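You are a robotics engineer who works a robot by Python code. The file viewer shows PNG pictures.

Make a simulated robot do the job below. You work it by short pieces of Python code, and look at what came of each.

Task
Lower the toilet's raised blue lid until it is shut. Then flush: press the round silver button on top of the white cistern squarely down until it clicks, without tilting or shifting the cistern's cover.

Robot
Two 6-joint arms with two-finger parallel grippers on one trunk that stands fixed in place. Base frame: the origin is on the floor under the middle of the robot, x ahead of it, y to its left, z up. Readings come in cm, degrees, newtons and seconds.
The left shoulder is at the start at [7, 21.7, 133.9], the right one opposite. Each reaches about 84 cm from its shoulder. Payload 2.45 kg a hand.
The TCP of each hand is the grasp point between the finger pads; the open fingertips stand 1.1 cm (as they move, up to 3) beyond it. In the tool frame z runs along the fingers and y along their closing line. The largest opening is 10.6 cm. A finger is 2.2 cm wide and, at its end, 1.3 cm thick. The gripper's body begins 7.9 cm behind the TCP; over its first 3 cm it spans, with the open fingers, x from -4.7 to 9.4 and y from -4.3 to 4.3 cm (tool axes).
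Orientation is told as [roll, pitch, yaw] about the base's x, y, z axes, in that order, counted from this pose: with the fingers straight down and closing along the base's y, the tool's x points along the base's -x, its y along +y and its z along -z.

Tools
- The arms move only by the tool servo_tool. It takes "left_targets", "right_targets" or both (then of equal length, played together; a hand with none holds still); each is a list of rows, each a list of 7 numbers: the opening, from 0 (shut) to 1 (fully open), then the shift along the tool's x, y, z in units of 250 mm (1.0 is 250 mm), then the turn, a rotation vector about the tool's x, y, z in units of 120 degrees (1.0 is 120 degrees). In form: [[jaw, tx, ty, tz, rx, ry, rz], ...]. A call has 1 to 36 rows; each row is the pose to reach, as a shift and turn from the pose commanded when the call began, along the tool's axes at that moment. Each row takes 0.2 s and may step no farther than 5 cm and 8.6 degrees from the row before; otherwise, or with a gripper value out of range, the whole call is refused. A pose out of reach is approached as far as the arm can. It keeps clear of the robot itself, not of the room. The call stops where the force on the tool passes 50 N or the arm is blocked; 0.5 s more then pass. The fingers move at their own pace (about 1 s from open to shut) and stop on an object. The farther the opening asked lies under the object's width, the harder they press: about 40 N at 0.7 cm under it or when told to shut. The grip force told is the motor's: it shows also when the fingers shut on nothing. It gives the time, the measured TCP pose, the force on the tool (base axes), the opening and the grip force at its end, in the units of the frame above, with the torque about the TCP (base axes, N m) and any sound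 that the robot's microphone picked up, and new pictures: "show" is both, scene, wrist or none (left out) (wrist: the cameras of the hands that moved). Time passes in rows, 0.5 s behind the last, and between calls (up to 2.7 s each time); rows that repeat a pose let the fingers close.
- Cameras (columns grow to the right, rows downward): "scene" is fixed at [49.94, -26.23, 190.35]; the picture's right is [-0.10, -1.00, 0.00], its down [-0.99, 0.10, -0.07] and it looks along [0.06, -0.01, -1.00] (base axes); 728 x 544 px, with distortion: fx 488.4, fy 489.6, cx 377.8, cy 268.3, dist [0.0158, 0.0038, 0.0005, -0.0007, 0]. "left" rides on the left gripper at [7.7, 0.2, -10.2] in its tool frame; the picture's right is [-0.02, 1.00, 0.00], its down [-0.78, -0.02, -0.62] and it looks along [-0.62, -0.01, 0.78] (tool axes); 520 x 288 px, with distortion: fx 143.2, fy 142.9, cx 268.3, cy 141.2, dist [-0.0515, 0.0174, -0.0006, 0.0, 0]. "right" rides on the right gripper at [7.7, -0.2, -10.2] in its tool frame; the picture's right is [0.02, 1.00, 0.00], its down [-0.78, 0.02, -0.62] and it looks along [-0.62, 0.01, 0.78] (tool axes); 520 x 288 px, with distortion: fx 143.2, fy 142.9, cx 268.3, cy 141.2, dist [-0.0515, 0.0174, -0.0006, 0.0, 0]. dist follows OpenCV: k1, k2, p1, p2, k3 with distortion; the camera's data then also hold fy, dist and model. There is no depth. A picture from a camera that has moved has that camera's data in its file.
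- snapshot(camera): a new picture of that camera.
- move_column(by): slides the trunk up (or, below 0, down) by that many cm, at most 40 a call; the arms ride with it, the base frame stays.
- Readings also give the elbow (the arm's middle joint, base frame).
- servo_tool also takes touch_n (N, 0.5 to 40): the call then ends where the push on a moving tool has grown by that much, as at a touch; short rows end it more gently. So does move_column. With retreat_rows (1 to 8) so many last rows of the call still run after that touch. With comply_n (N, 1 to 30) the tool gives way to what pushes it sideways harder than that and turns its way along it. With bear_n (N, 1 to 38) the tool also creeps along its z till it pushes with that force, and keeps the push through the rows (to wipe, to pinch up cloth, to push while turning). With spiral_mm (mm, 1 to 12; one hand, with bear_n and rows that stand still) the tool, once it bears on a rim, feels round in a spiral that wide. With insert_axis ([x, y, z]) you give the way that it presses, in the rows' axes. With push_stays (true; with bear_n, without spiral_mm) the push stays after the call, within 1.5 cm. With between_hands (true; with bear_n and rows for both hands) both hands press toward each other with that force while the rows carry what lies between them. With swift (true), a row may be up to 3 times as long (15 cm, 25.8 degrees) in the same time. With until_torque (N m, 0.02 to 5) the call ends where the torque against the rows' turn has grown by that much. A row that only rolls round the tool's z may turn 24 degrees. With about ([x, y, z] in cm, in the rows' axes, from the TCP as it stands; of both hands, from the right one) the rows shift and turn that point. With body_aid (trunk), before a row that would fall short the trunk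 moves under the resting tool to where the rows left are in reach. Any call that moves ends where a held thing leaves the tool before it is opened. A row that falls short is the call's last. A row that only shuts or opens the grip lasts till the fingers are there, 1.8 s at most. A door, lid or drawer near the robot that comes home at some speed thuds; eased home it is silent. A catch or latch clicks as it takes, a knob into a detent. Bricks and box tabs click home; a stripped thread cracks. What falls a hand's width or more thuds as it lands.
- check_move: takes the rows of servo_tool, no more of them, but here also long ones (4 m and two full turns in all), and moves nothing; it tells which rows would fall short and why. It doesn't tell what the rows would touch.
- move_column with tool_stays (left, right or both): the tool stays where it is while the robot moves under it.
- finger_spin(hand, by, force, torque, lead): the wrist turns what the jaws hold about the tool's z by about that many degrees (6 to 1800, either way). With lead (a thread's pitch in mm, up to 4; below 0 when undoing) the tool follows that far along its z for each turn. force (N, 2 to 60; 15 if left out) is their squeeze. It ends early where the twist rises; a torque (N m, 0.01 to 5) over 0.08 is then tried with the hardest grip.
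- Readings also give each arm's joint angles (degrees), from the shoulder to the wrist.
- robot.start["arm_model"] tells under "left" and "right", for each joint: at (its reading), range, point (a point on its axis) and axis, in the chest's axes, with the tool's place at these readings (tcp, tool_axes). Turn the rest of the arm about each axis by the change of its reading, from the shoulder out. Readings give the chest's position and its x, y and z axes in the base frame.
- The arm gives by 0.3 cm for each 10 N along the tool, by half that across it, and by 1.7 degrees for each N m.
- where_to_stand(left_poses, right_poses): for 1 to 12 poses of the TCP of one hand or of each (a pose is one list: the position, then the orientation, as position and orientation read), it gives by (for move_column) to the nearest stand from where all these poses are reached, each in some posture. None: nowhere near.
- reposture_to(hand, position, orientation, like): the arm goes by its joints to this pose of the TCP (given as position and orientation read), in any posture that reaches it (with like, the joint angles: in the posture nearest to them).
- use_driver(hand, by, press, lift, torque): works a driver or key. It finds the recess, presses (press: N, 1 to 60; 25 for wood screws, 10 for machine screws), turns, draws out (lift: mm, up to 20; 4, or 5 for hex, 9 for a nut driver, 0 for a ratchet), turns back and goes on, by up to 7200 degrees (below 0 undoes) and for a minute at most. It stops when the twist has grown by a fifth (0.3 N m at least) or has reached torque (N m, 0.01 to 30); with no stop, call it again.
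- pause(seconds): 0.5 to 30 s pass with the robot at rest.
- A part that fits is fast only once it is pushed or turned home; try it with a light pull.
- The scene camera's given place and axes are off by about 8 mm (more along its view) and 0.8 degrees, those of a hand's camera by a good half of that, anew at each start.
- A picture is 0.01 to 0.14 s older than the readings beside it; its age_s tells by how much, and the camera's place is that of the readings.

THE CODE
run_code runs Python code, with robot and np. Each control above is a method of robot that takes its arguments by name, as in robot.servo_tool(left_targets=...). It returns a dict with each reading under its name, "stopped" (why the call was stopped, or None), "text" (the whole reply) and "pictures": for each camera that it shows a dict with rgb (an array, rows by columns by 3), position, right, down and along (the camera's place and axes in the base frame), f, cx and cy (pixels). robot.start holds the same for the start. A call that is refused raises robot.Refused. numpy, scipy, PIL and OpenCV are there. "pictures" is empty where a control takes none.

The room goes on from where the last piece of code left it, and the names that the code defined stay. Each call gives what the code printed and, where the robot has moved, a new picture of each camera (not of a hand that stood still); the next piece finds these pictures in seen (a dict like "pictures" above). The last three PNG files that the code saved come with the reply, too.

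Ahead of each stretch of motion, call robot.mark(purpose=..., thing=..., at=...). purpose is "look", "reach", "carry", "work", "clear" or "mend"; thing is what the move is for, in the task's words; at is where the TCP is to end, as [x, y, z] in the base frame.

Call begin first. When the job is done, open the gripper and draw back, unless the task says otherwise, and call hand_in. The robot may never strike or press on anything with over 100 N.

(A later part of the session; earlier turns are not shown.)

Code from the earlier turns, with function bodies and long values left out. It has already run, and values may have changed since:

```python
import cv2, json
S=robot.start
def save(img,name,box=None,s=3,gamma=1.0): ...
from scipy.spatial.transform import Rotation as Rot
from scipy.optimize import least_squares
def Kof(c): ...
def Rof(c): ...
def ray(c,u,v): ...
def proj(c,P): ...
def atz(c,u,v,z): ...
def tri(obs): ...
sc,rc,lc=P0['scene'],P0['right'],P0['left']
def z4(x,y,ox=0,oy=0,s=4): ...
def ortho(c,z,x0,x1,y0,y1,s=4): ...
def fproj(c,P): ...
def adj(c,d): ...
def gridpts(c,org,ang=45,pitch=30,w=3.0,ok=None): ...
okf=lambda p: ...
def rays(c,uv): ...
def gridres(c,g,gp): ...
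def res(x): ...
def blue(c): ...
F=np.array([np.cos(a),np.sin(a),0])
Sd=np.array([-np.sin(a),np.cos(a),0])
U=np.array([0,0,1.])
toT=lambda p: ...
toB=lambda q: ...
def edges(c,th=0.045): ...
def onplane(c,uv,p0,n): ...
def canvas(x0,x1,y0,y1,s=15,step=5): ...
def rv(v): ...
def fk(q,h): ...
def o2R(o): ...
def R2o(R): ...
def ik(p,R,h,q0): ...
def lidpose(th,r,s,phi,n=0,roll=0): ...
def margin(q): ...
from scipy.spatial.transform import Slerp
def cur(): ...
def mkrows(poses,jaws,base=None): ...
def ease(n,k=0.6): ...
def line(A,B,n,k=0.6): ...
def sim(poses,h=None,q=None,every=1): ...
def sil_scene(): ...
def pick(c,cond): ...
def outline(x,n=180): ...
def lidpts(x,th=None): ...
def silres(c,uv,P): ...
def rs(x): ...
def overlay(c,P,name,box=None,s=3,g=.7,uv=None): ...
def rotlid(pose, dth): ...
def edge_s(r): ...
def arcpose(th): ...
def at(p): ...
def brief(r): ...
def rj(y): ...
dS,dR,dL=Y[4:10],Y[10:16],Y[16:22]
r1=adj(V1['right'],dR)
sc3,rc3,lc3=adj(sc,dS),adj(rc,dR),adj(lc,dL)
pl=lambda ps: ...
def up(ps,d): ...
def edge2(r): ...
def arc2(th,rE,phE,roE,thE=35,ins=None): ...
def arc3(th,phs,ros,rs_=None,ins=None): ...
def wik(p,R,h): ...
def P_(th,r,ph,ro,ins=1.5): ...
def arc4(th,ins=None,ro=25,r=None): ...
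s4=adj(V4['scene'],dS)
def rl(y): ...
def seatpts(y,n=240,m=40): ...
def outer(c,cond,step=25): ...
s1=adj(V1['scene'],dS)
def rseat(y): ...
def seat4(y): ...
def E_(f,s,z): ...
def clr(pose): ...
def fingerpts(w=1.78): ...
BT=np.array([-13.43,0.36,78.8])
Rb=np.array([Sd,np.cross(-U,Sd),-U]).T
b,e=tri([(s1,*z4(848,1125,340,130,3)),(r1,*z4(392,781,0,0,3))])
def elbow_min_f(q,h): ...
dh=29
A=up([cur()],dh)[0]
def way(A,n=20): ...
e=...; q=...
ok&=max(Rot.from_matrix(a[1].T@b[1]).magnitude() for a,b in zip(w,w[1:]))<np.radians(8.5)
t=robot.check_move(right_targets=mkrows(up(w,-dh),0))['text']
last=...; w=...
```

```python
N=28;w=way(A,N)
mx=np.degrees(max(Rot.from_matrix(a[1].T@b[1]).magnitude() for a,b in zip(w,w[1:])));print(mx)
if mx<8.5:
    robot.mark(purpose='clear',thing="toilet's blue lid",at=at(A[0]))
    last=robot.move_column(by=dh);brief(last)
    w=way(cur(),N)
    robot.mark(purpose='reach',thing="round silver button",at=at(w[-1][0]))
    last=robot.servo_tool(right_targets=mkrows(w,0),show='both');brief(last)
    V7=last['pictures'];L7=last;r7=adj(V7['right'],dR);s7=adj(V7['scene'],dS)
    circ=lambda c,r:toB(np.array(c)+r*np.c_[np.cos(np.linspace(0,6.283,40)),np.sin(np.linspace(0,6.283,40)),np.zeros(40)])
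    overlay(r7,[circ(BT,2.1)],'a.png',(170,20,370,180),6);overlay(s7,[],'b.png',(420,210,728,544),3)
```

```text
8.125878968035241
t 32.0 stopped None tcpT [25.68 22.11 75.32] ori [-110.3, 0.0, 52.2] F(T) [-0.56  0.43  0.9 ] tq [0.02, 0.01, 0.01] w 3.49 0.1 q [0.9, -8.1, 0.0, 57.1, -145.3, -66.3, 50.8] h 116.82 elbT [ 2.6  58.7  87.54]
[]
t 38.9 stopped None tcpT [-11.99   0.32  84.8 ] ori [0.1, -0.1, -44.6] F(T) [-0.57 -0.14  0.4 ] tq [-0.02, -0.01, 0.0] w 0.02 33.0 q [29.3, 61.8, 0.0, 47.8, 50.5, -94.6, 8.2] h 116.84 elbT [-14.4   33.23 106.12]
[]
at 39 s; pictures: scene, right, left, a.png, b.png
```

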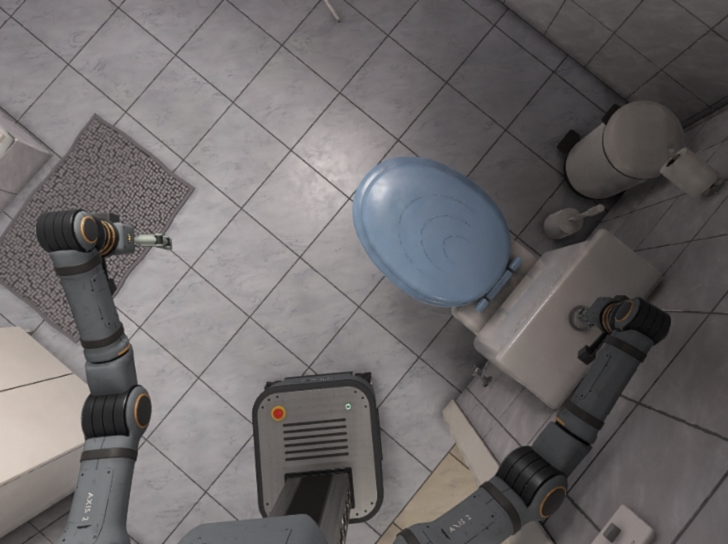

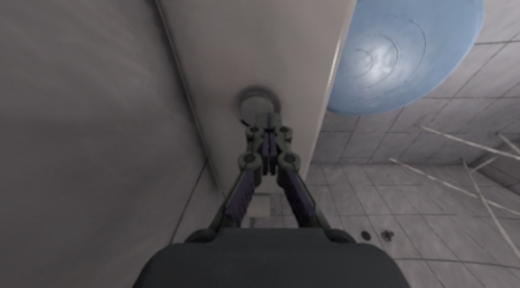

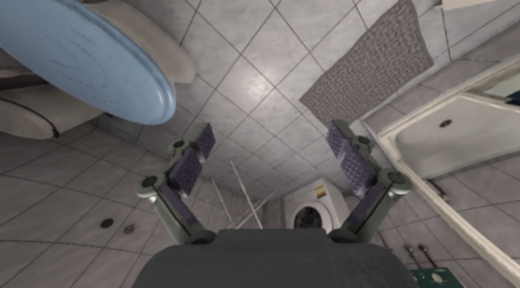

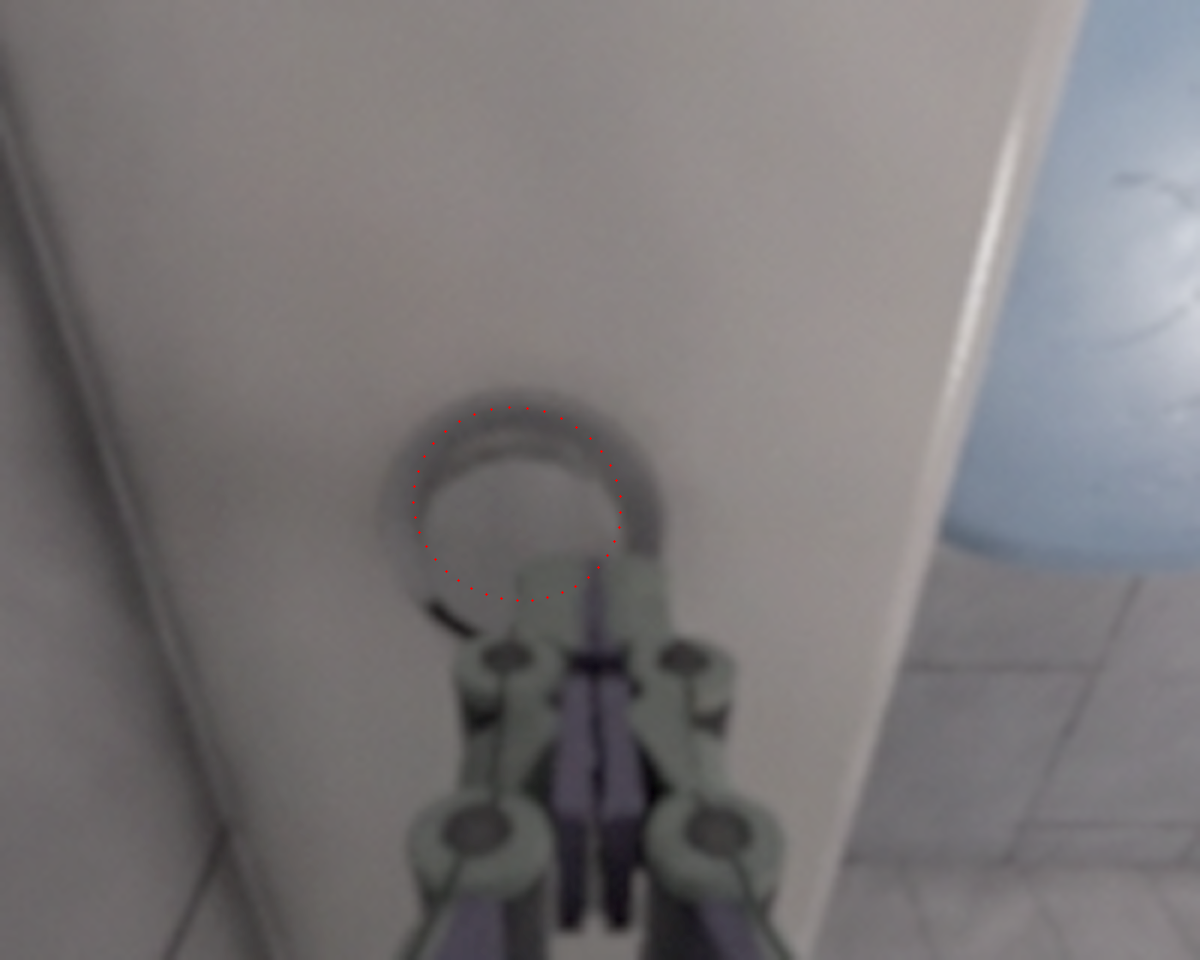

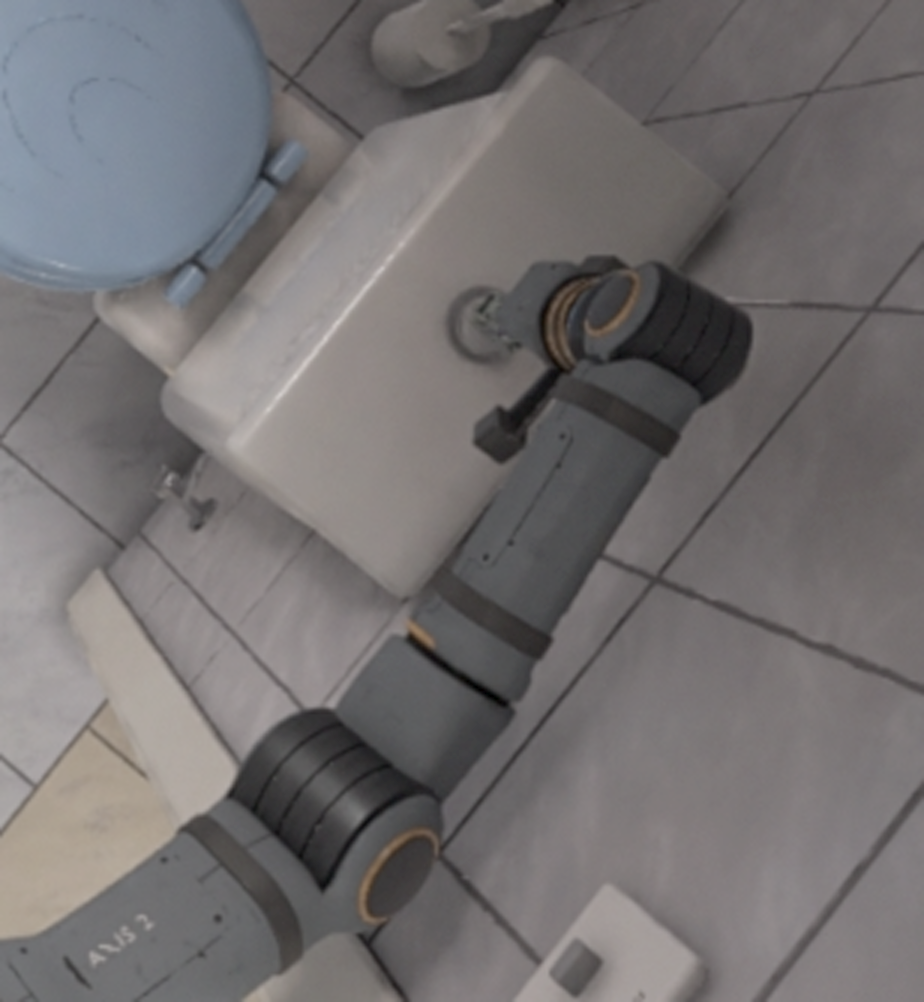

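```python
ub=np.array([z4(x,y,170,20,6) for x,y in [(423,530),(435,495),(470,468),(515,458),(560,465),(600,487),(622,530),(437,598),(475,628)]])
uo=np.array([z4(x,y,170,20,6) for x,y in [(378,520),(398,450),(450,405),(520,388),(600,410),(650,470),(662,530)]])
uso=np.array([z4(x,y,330,130,4) for x,y in [(955,754),(1059,754),(1007,702),(1007,806)]])
def rb(y):
    c=y[:2];f=lambda cam,uv,z,r:np.linalg.norm(toT(onplane(cam,uv,U*z,U))[:,:2]-c,axis=1)-r
    return np.r_[f(r7,ub,y[2],y[3]),f(r7,uo,y[4],y[5]),f(s4,uso,y[4],y[5])]
sb=least_squares(rb,[-13.4,0.3,79.5,2,78.7,2.9]);print(sb.x,sb.fun)
p,R=cur()
print('tip edge in tool',(onplane(r7,[z4(x,y,170,20,6) for x,y in [(520,562),(595,557),(663,558)]],p+R[:,0]*1.1,R[:,0])-p)@R)
print('r1 button',[toT(onplane(r1,[z4(x,y,180,0,5)],toB([0,.2,0]),Sd))[0] for x,y in [(355,262),(360,296),(300,274)]])
overlay(r7,[circ([*sb.x[:3]],sb.x[3]),circ([*sb.x[:2],sb.x[4]],sb.x[5])],'a.png',(210,60,310,150),10)
overlay(s4,[circ([*sb.x[:3]],sb.x[3]),circ([*sb.x[:2],sb.x[4]],sb.x[5])],'b.png',(557,293,607,343),16)
```

```text
[-13.23   0.29  80.59   1.91  79.03   2.79] [-0.04  0.01 -0.02 -0.03 -0.01  0.06  0.02  0.02 -0.01  0.21  0.   -0.15 -0.19 -0.15 -0.13 -0.02  0.36 -0.15  0.01  0.23]
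tip edge in tool [[ 1.1  -1.11  1.83]
 [ 1.1   0.07  2.01]
 [ 1.1   1.16  2.  ]]
r1 button [array([-13.7,   0.2,  77.9]), array([-13.36,   0.2 ,  79.31]), array([-16.65,   0.2 ,  78.34])]
at 39 s; pictures: a.png, b.png
```

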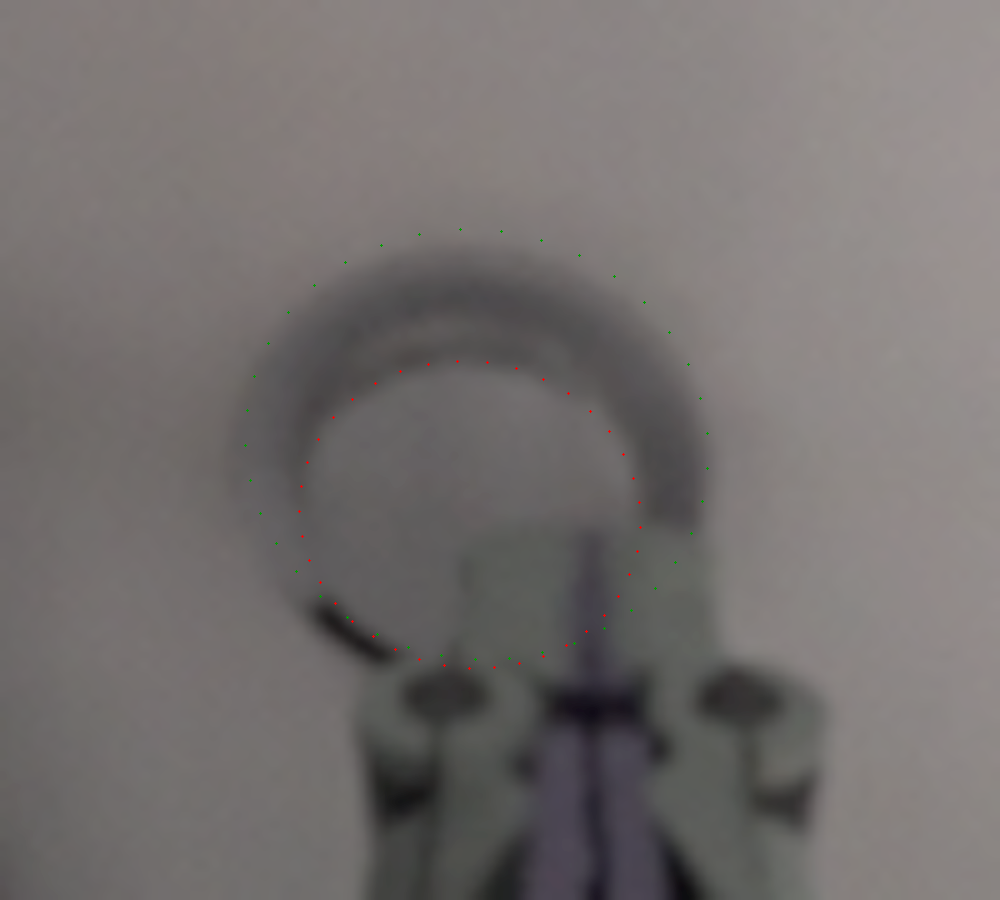

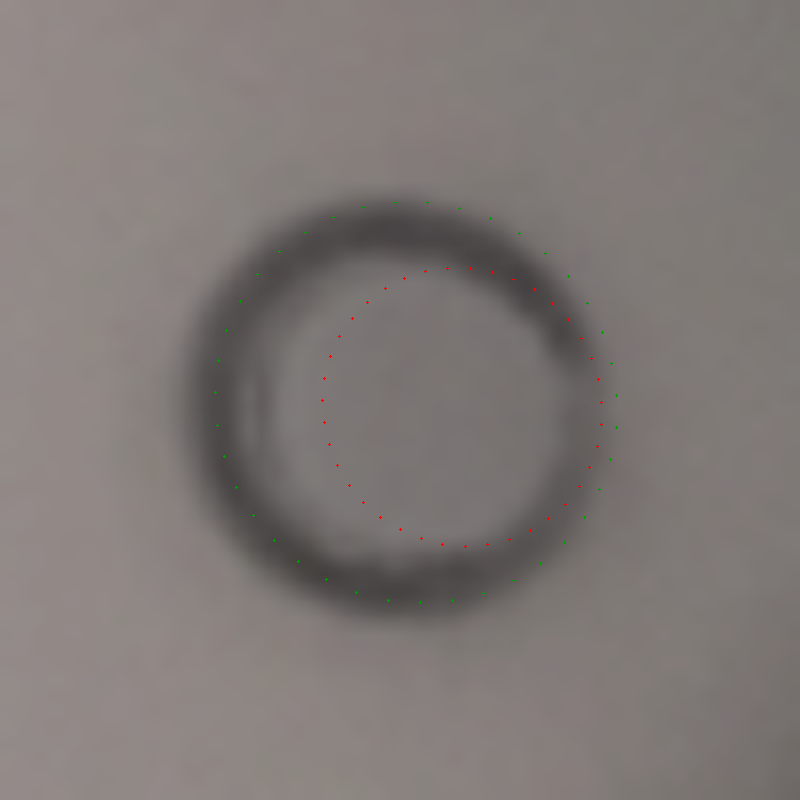

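```python
uc=fproj(r7,toB(sb.x[:3]))[0]
us=z4(418,405,557,293,16)
for obs in ([(r7,*uc),(s4,*us)],[(r7,*uc),(s4,*us),(r1,*z4(362,292,180,0,5))]):
    b,e=tri(obs);print(toT(b),e)
r7raw=V7['right']
for z in (79,79.5,80): print(z,toT(atz(r7,*uc,z)),toT(atz(r7raw,*uc,z)),toT(atz(s4,*us,z)))
for z in (77,78,79):
    C=np.array([toT(atz(sc3,*z4(x,y,440,190),z)) for x,y in [(650,152),(893,340),(458,880),(222,675)]]);print(z,C.mean(0),C[:,0])
print('tip raw',(onplane(r7raw,[z4(x,y,170,20,6) for x,y in [(520,562),(595,557),(663,558)]],p+R[:,0]*1.1,R[:,0])-p)@R)
p_,R_=np.array(S['right_position']),o2R(S['right_orientation'])
tp=np.array([p_+R_@[x,y,1.1] for x in (-1.1,1.1) for y in (-5.3,5.3)])
im=rc3['rgb'];overlay(rc3,[tp],'a.png',(170,100,370,180),6);overlay(rc,[tp],'b.png',(170,100,370,180),6)
```

```text
[-13.05   0.42  80.41] [array([ 1.69, -1.78]), array([ 1.36, -0.03])]
[-13.31   0.02  79.21] [array([ 0.1 , -3.32]), array([ 1.19, -0.92]), array([0.2 , 0.51])]
79 [-13.35  -0.54  79.  ] [-13.38  -0.28  79.  ] [-13.3   0.3  79. ]
79.5 [-13.31  -0.28  79.5 ] [-13.34  -0.02  79.5 ] [-13.13   0.41  79.5 ]
80 [-13.28  -0.02  80.  ] [-13.3    0.23  80.  ] [-12.96   0.52  80.  ]
77 [-13.16   0.28  77.  ] [ -4.69 -21.92 -21.67  -4.36]
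78 [-12.83   0.5   78.  ] [ -4.43 -21.51 -21.27  -4.11]
79 [-12.5    0.72  79.  ] [ -4.18 -21.1  -20.86  -3.85]
tip raw [[ 1.1  -1.15  2.26]
 [ 1.1   0.07  2.49]
 [ 1.1   1.19  2.51]]
at 39 s; pictures: a.png, b.png
```

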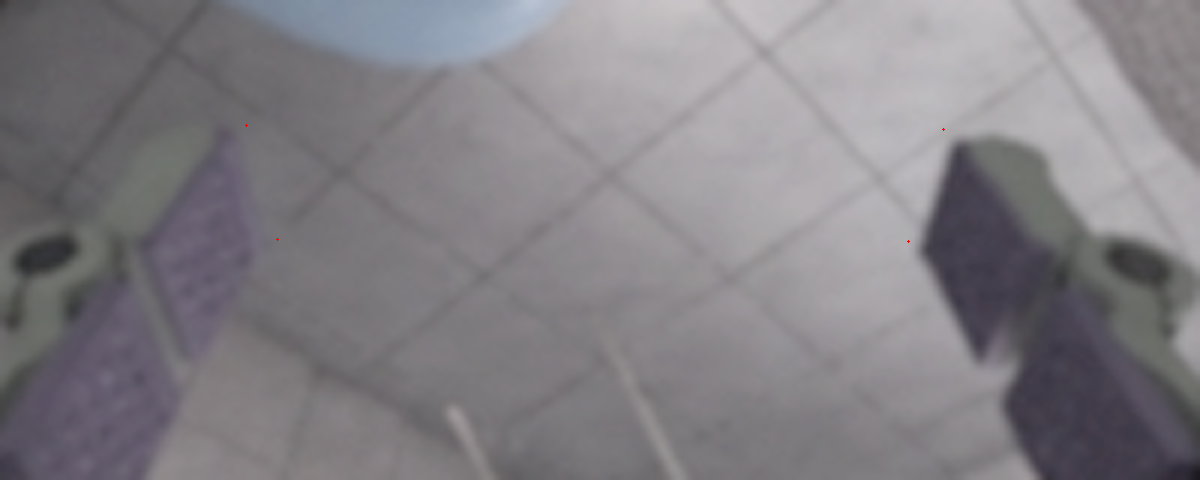

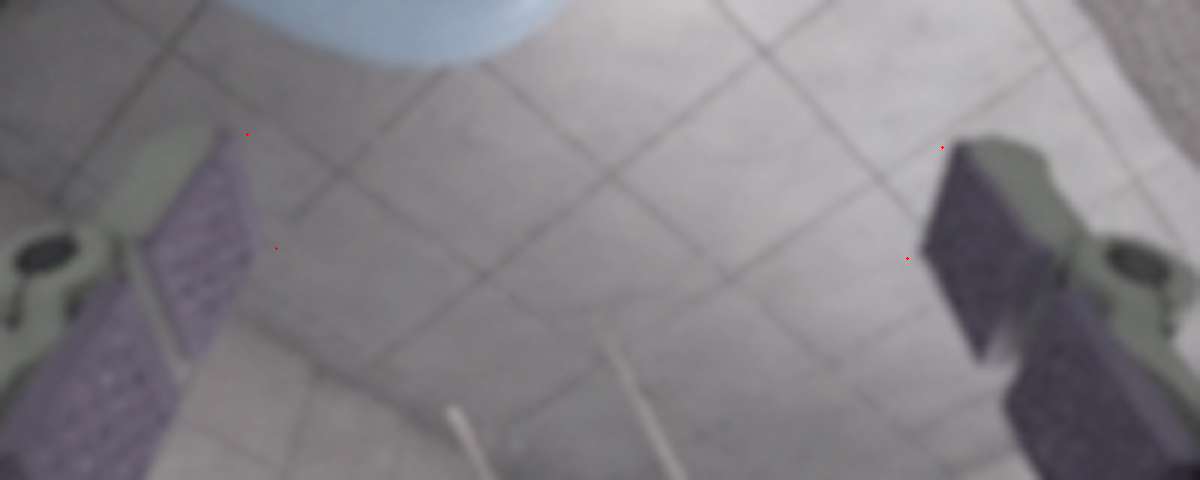

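```python
BC=np.array([-13.3,0.0]);c0=toT(cur()[0])
pts=[[*(c0[:2]+(BC-c0[:2])*a),z] for a,z in ((.25,84.5),(.6,84.0),(.9,83.5),(1,83.0),(1,82.6))]+[[*BC,z] for z in np.arange(82.3,79.45,-.17)]
poses=[(toB(k),Rb) for k in pts];rows=mkrows(poses,0)
t=robot.check_move(right_targets=rows)['text'];print(t,len(rows))
if t.startswith('every'):
    robot.mark(purpose='work',thing="round silver button",at=at(toB([*BC,80.5])))
    last=robot.servo_tool(right_targets=rows,touch_n=20,show='both');brief(last)
    V8=last['pictures'];r8=adj(V8['right'],dR);s8=adj(V8['scene'],dS)
    overlay(r8,[],'a.png',(200,60,340,180),8);overlay(s8,[],'b.png',(420,210,728,544),3)
```

```text
every row is in reach 22
t 43.6 stopped stopped in row 20 (right hand): the force on the tool changed by as much as was asked; the commanded pose now lies on the row's line, as far along as the tool got tcpT [-13.32   0.1   81.5 ] ori [0.0, 0.1, -45.1] F(T) [0.29 1.84 6.8 ] tq [0.04, -0.02, -0.02] w 0.02 33.8 q [33.6, 58.6, 0.0, 37.8, 45.4, -89.8, 2.7] h 116.74 elbT [-12.48  32.24 105.53]
['heard: click', "stopped in row 20 (right hand): the force on the tool changed by as much as was asked; the commanded pose now lies on the row's line, as far along as the tool got"]
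at 44 s; pictures: scene, right, a.png, b.png
```

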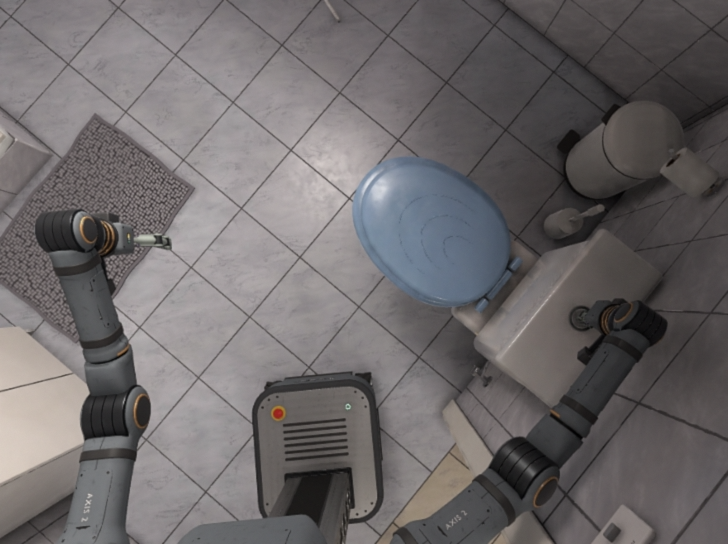

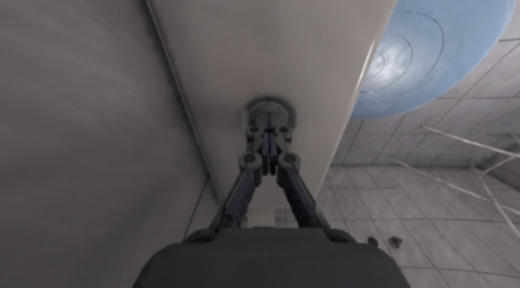

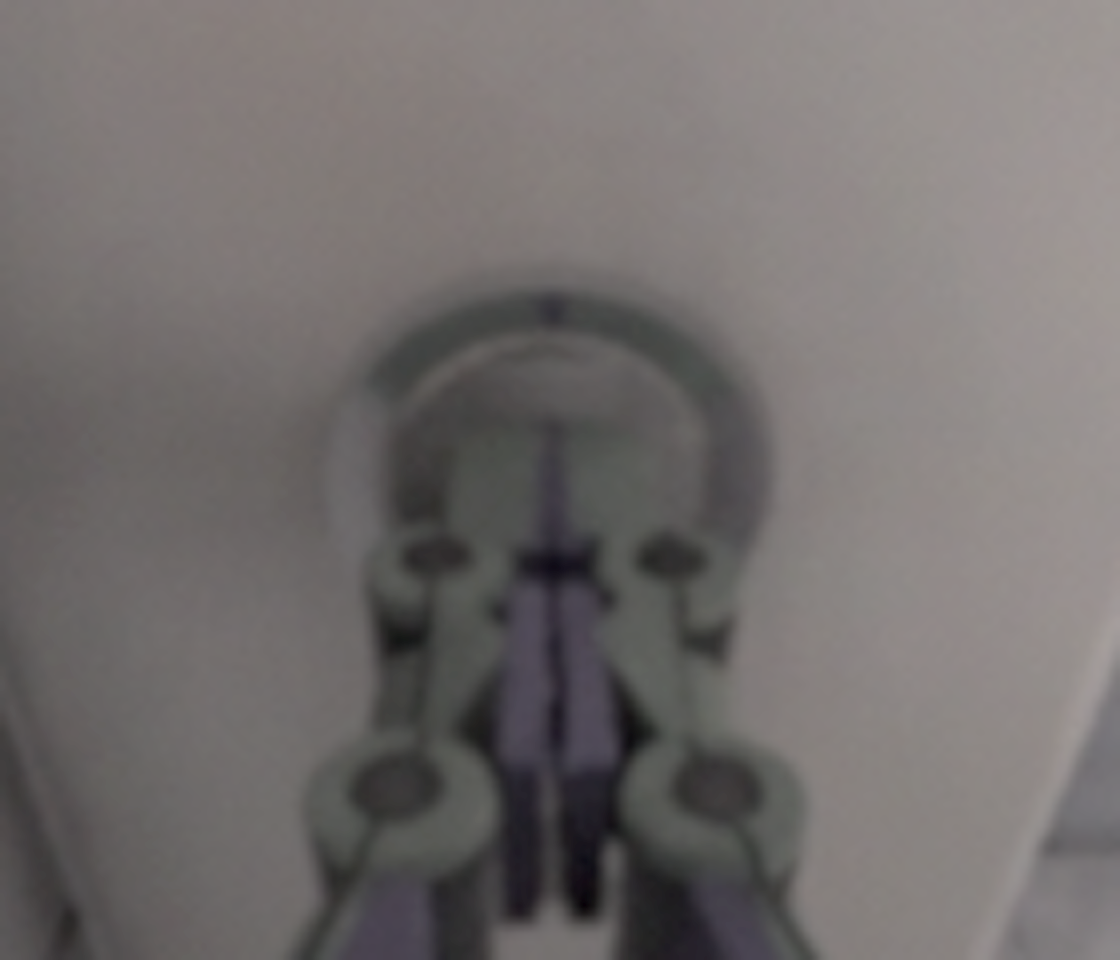

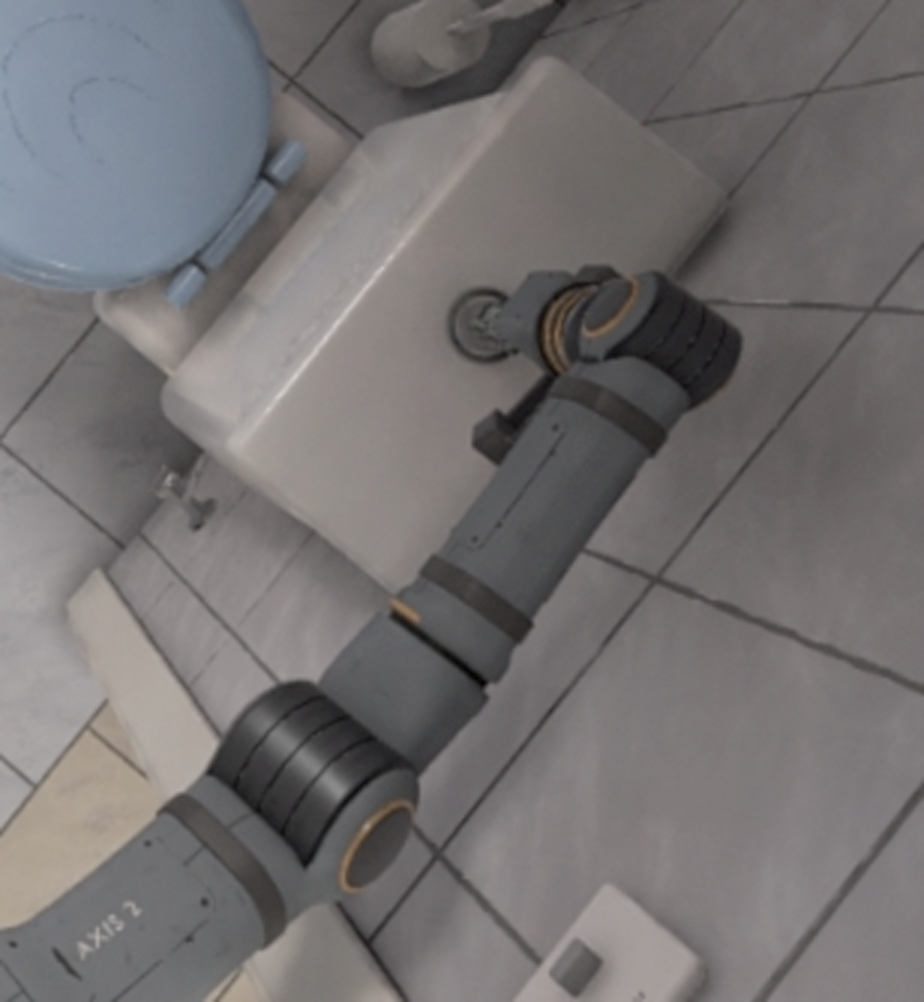

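```python
pts=[(-13.3,0,82.2),(-13.25,0,83.2),(-12.7,-.2,84.3),(-11.2,-.4,85.6),(-8.8,-.4,86.9),(-5.7,-.2,88.1),(-2.2,.2,89.2),(1.4,.7,90.2),(4.8,1.3,91),(7.7,1.9,91.6),(9.8,2.4,91.9),(10.8,2.7,92)]
poses=[(toB(k),Rb) for k in pts];jw=[0,0,0,0,0,.2,.4,.6,.8,1,1,1]
q=np.array(last['right_joint angles']);ef=[]
for p,R in poses:
    q,e=ik(p,R,116.8,q);ef.append(round(elbow_min_f(q,116.8),1))
rows=mkrows(poses,jw);t=robot.check_move(right_targets=rows)['text'];print(t,np.array(ef))
if t.startswith('every') and min(ef)>-20.1:
    robot.mark(purpose='clear',thing="round silver button",at=at(poses[-1][0]))
    last=robot.servo_tool(right_targets=rows,show='both');brief(last)
    V9=last['pictures']
    bx=(470,215,680,425);crop=lambda c:c['rgb'][bx[1]:bx[3],bx[0]:bx[2]]
    save(np.hstack([crop(sc),crop(V9['scene'])]),'a.png',None,3.5,.7)
    save(np.clip(cv2.absdiff(sc['rgb'],V9['scene']['rgb']).astype(int)*5,0,255).astype(np.uint8),'b.png',(330,80,728,544),2)
```

```text
every row is in reach [-18.9 -19.2 -19.  -18.5 -17.8 -16.7 -15.1 -13.1 -11.   -9.1  -7.7  -7.1]
t 46.4 stopped None tcpT [10.97  2.69 91.73] ori [-0.1, 0.3, -44.6] F(T) [0.  0.  0.3] tq [0.02, 0.02, 0.01] w 10.57 0.1 q [49.9, 37.1, 0.0, 58.9, 25.1, -113.0, 24.8] h 116.81 elbT [ -0.91  31.47 103.83]
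[]
at 46 s; pictures: scene, right, a.png, b.png
```

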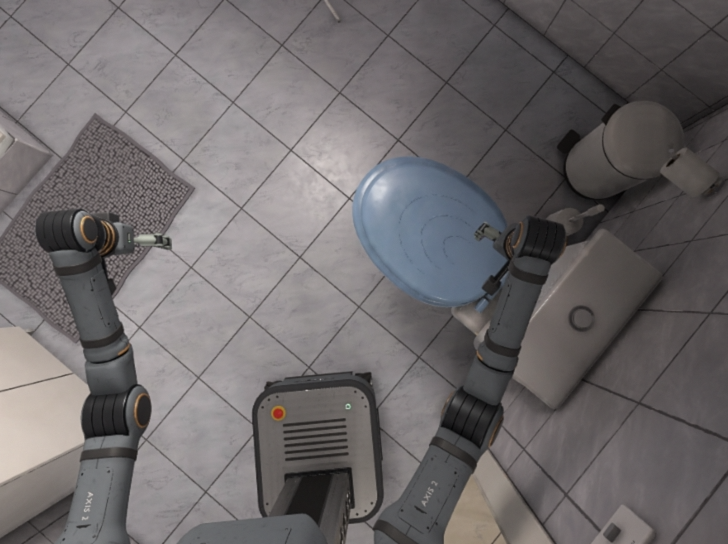

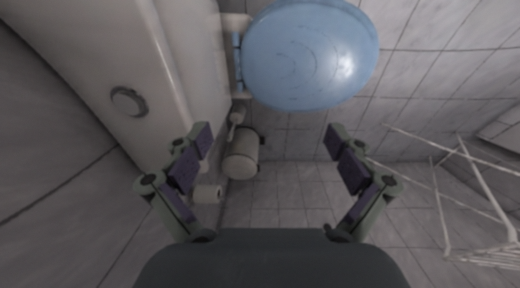

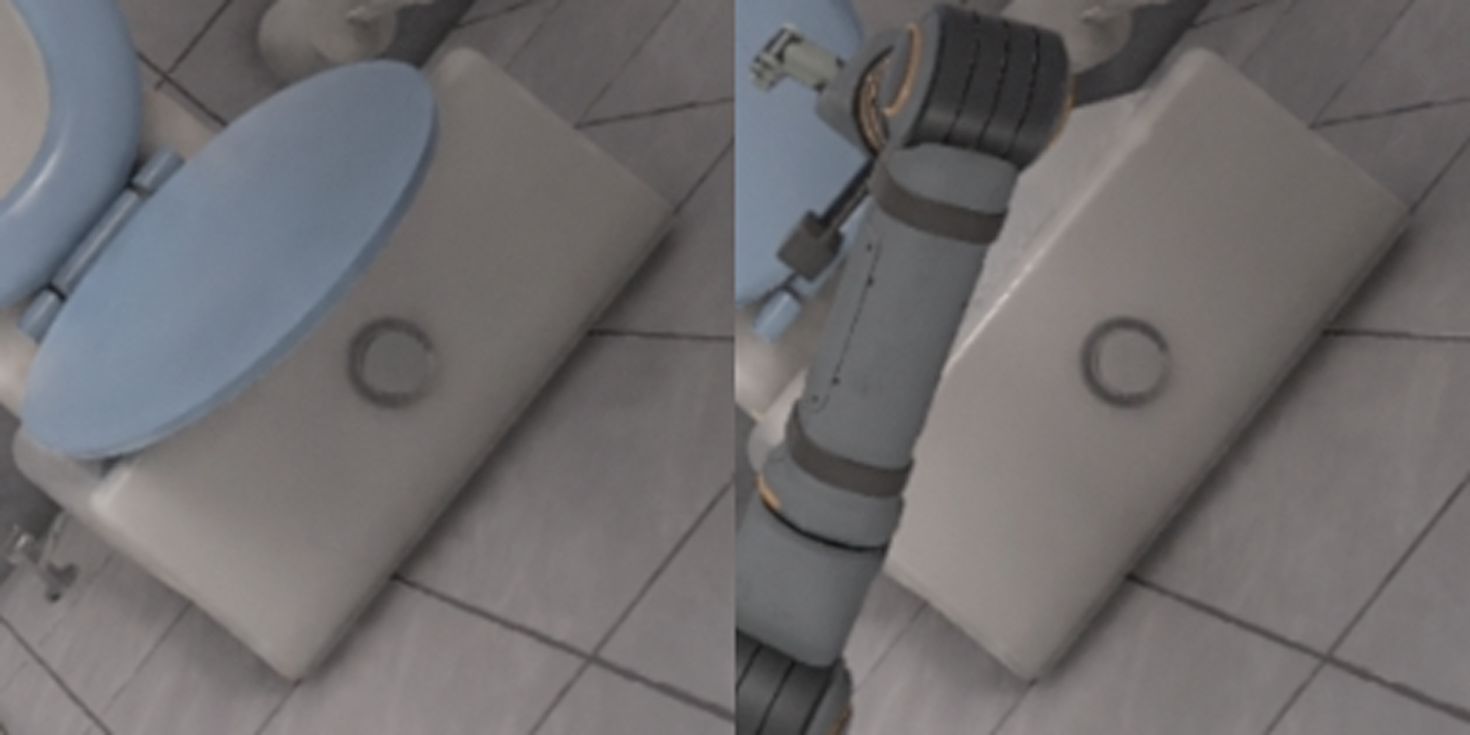

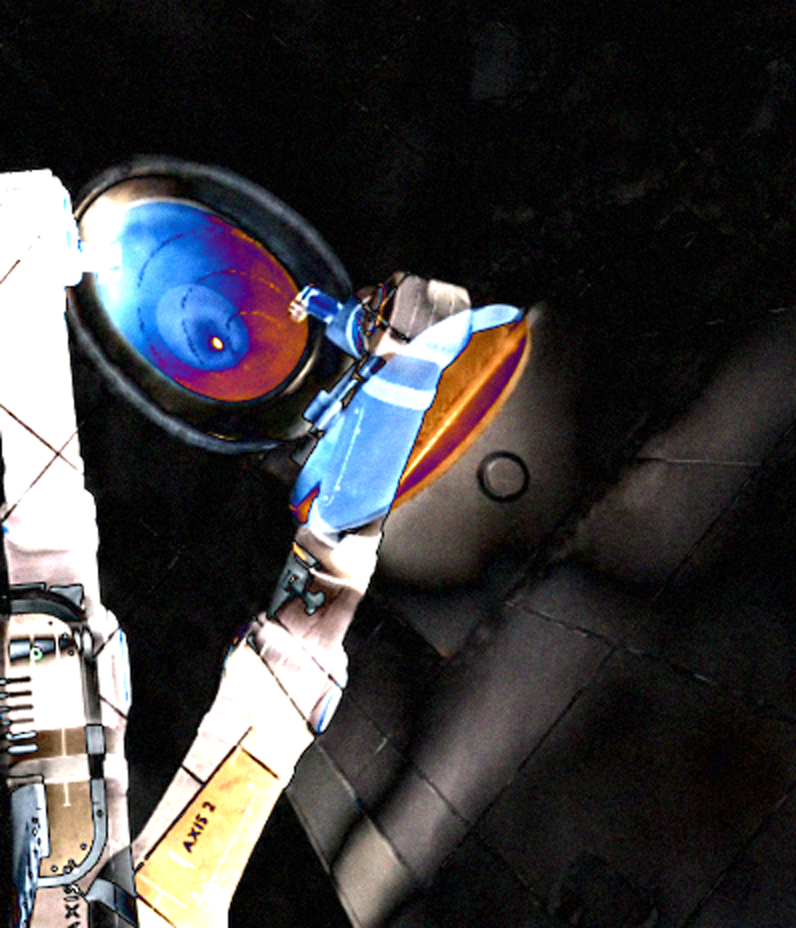

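Request:
hand_in()

```text
Handed in.
```

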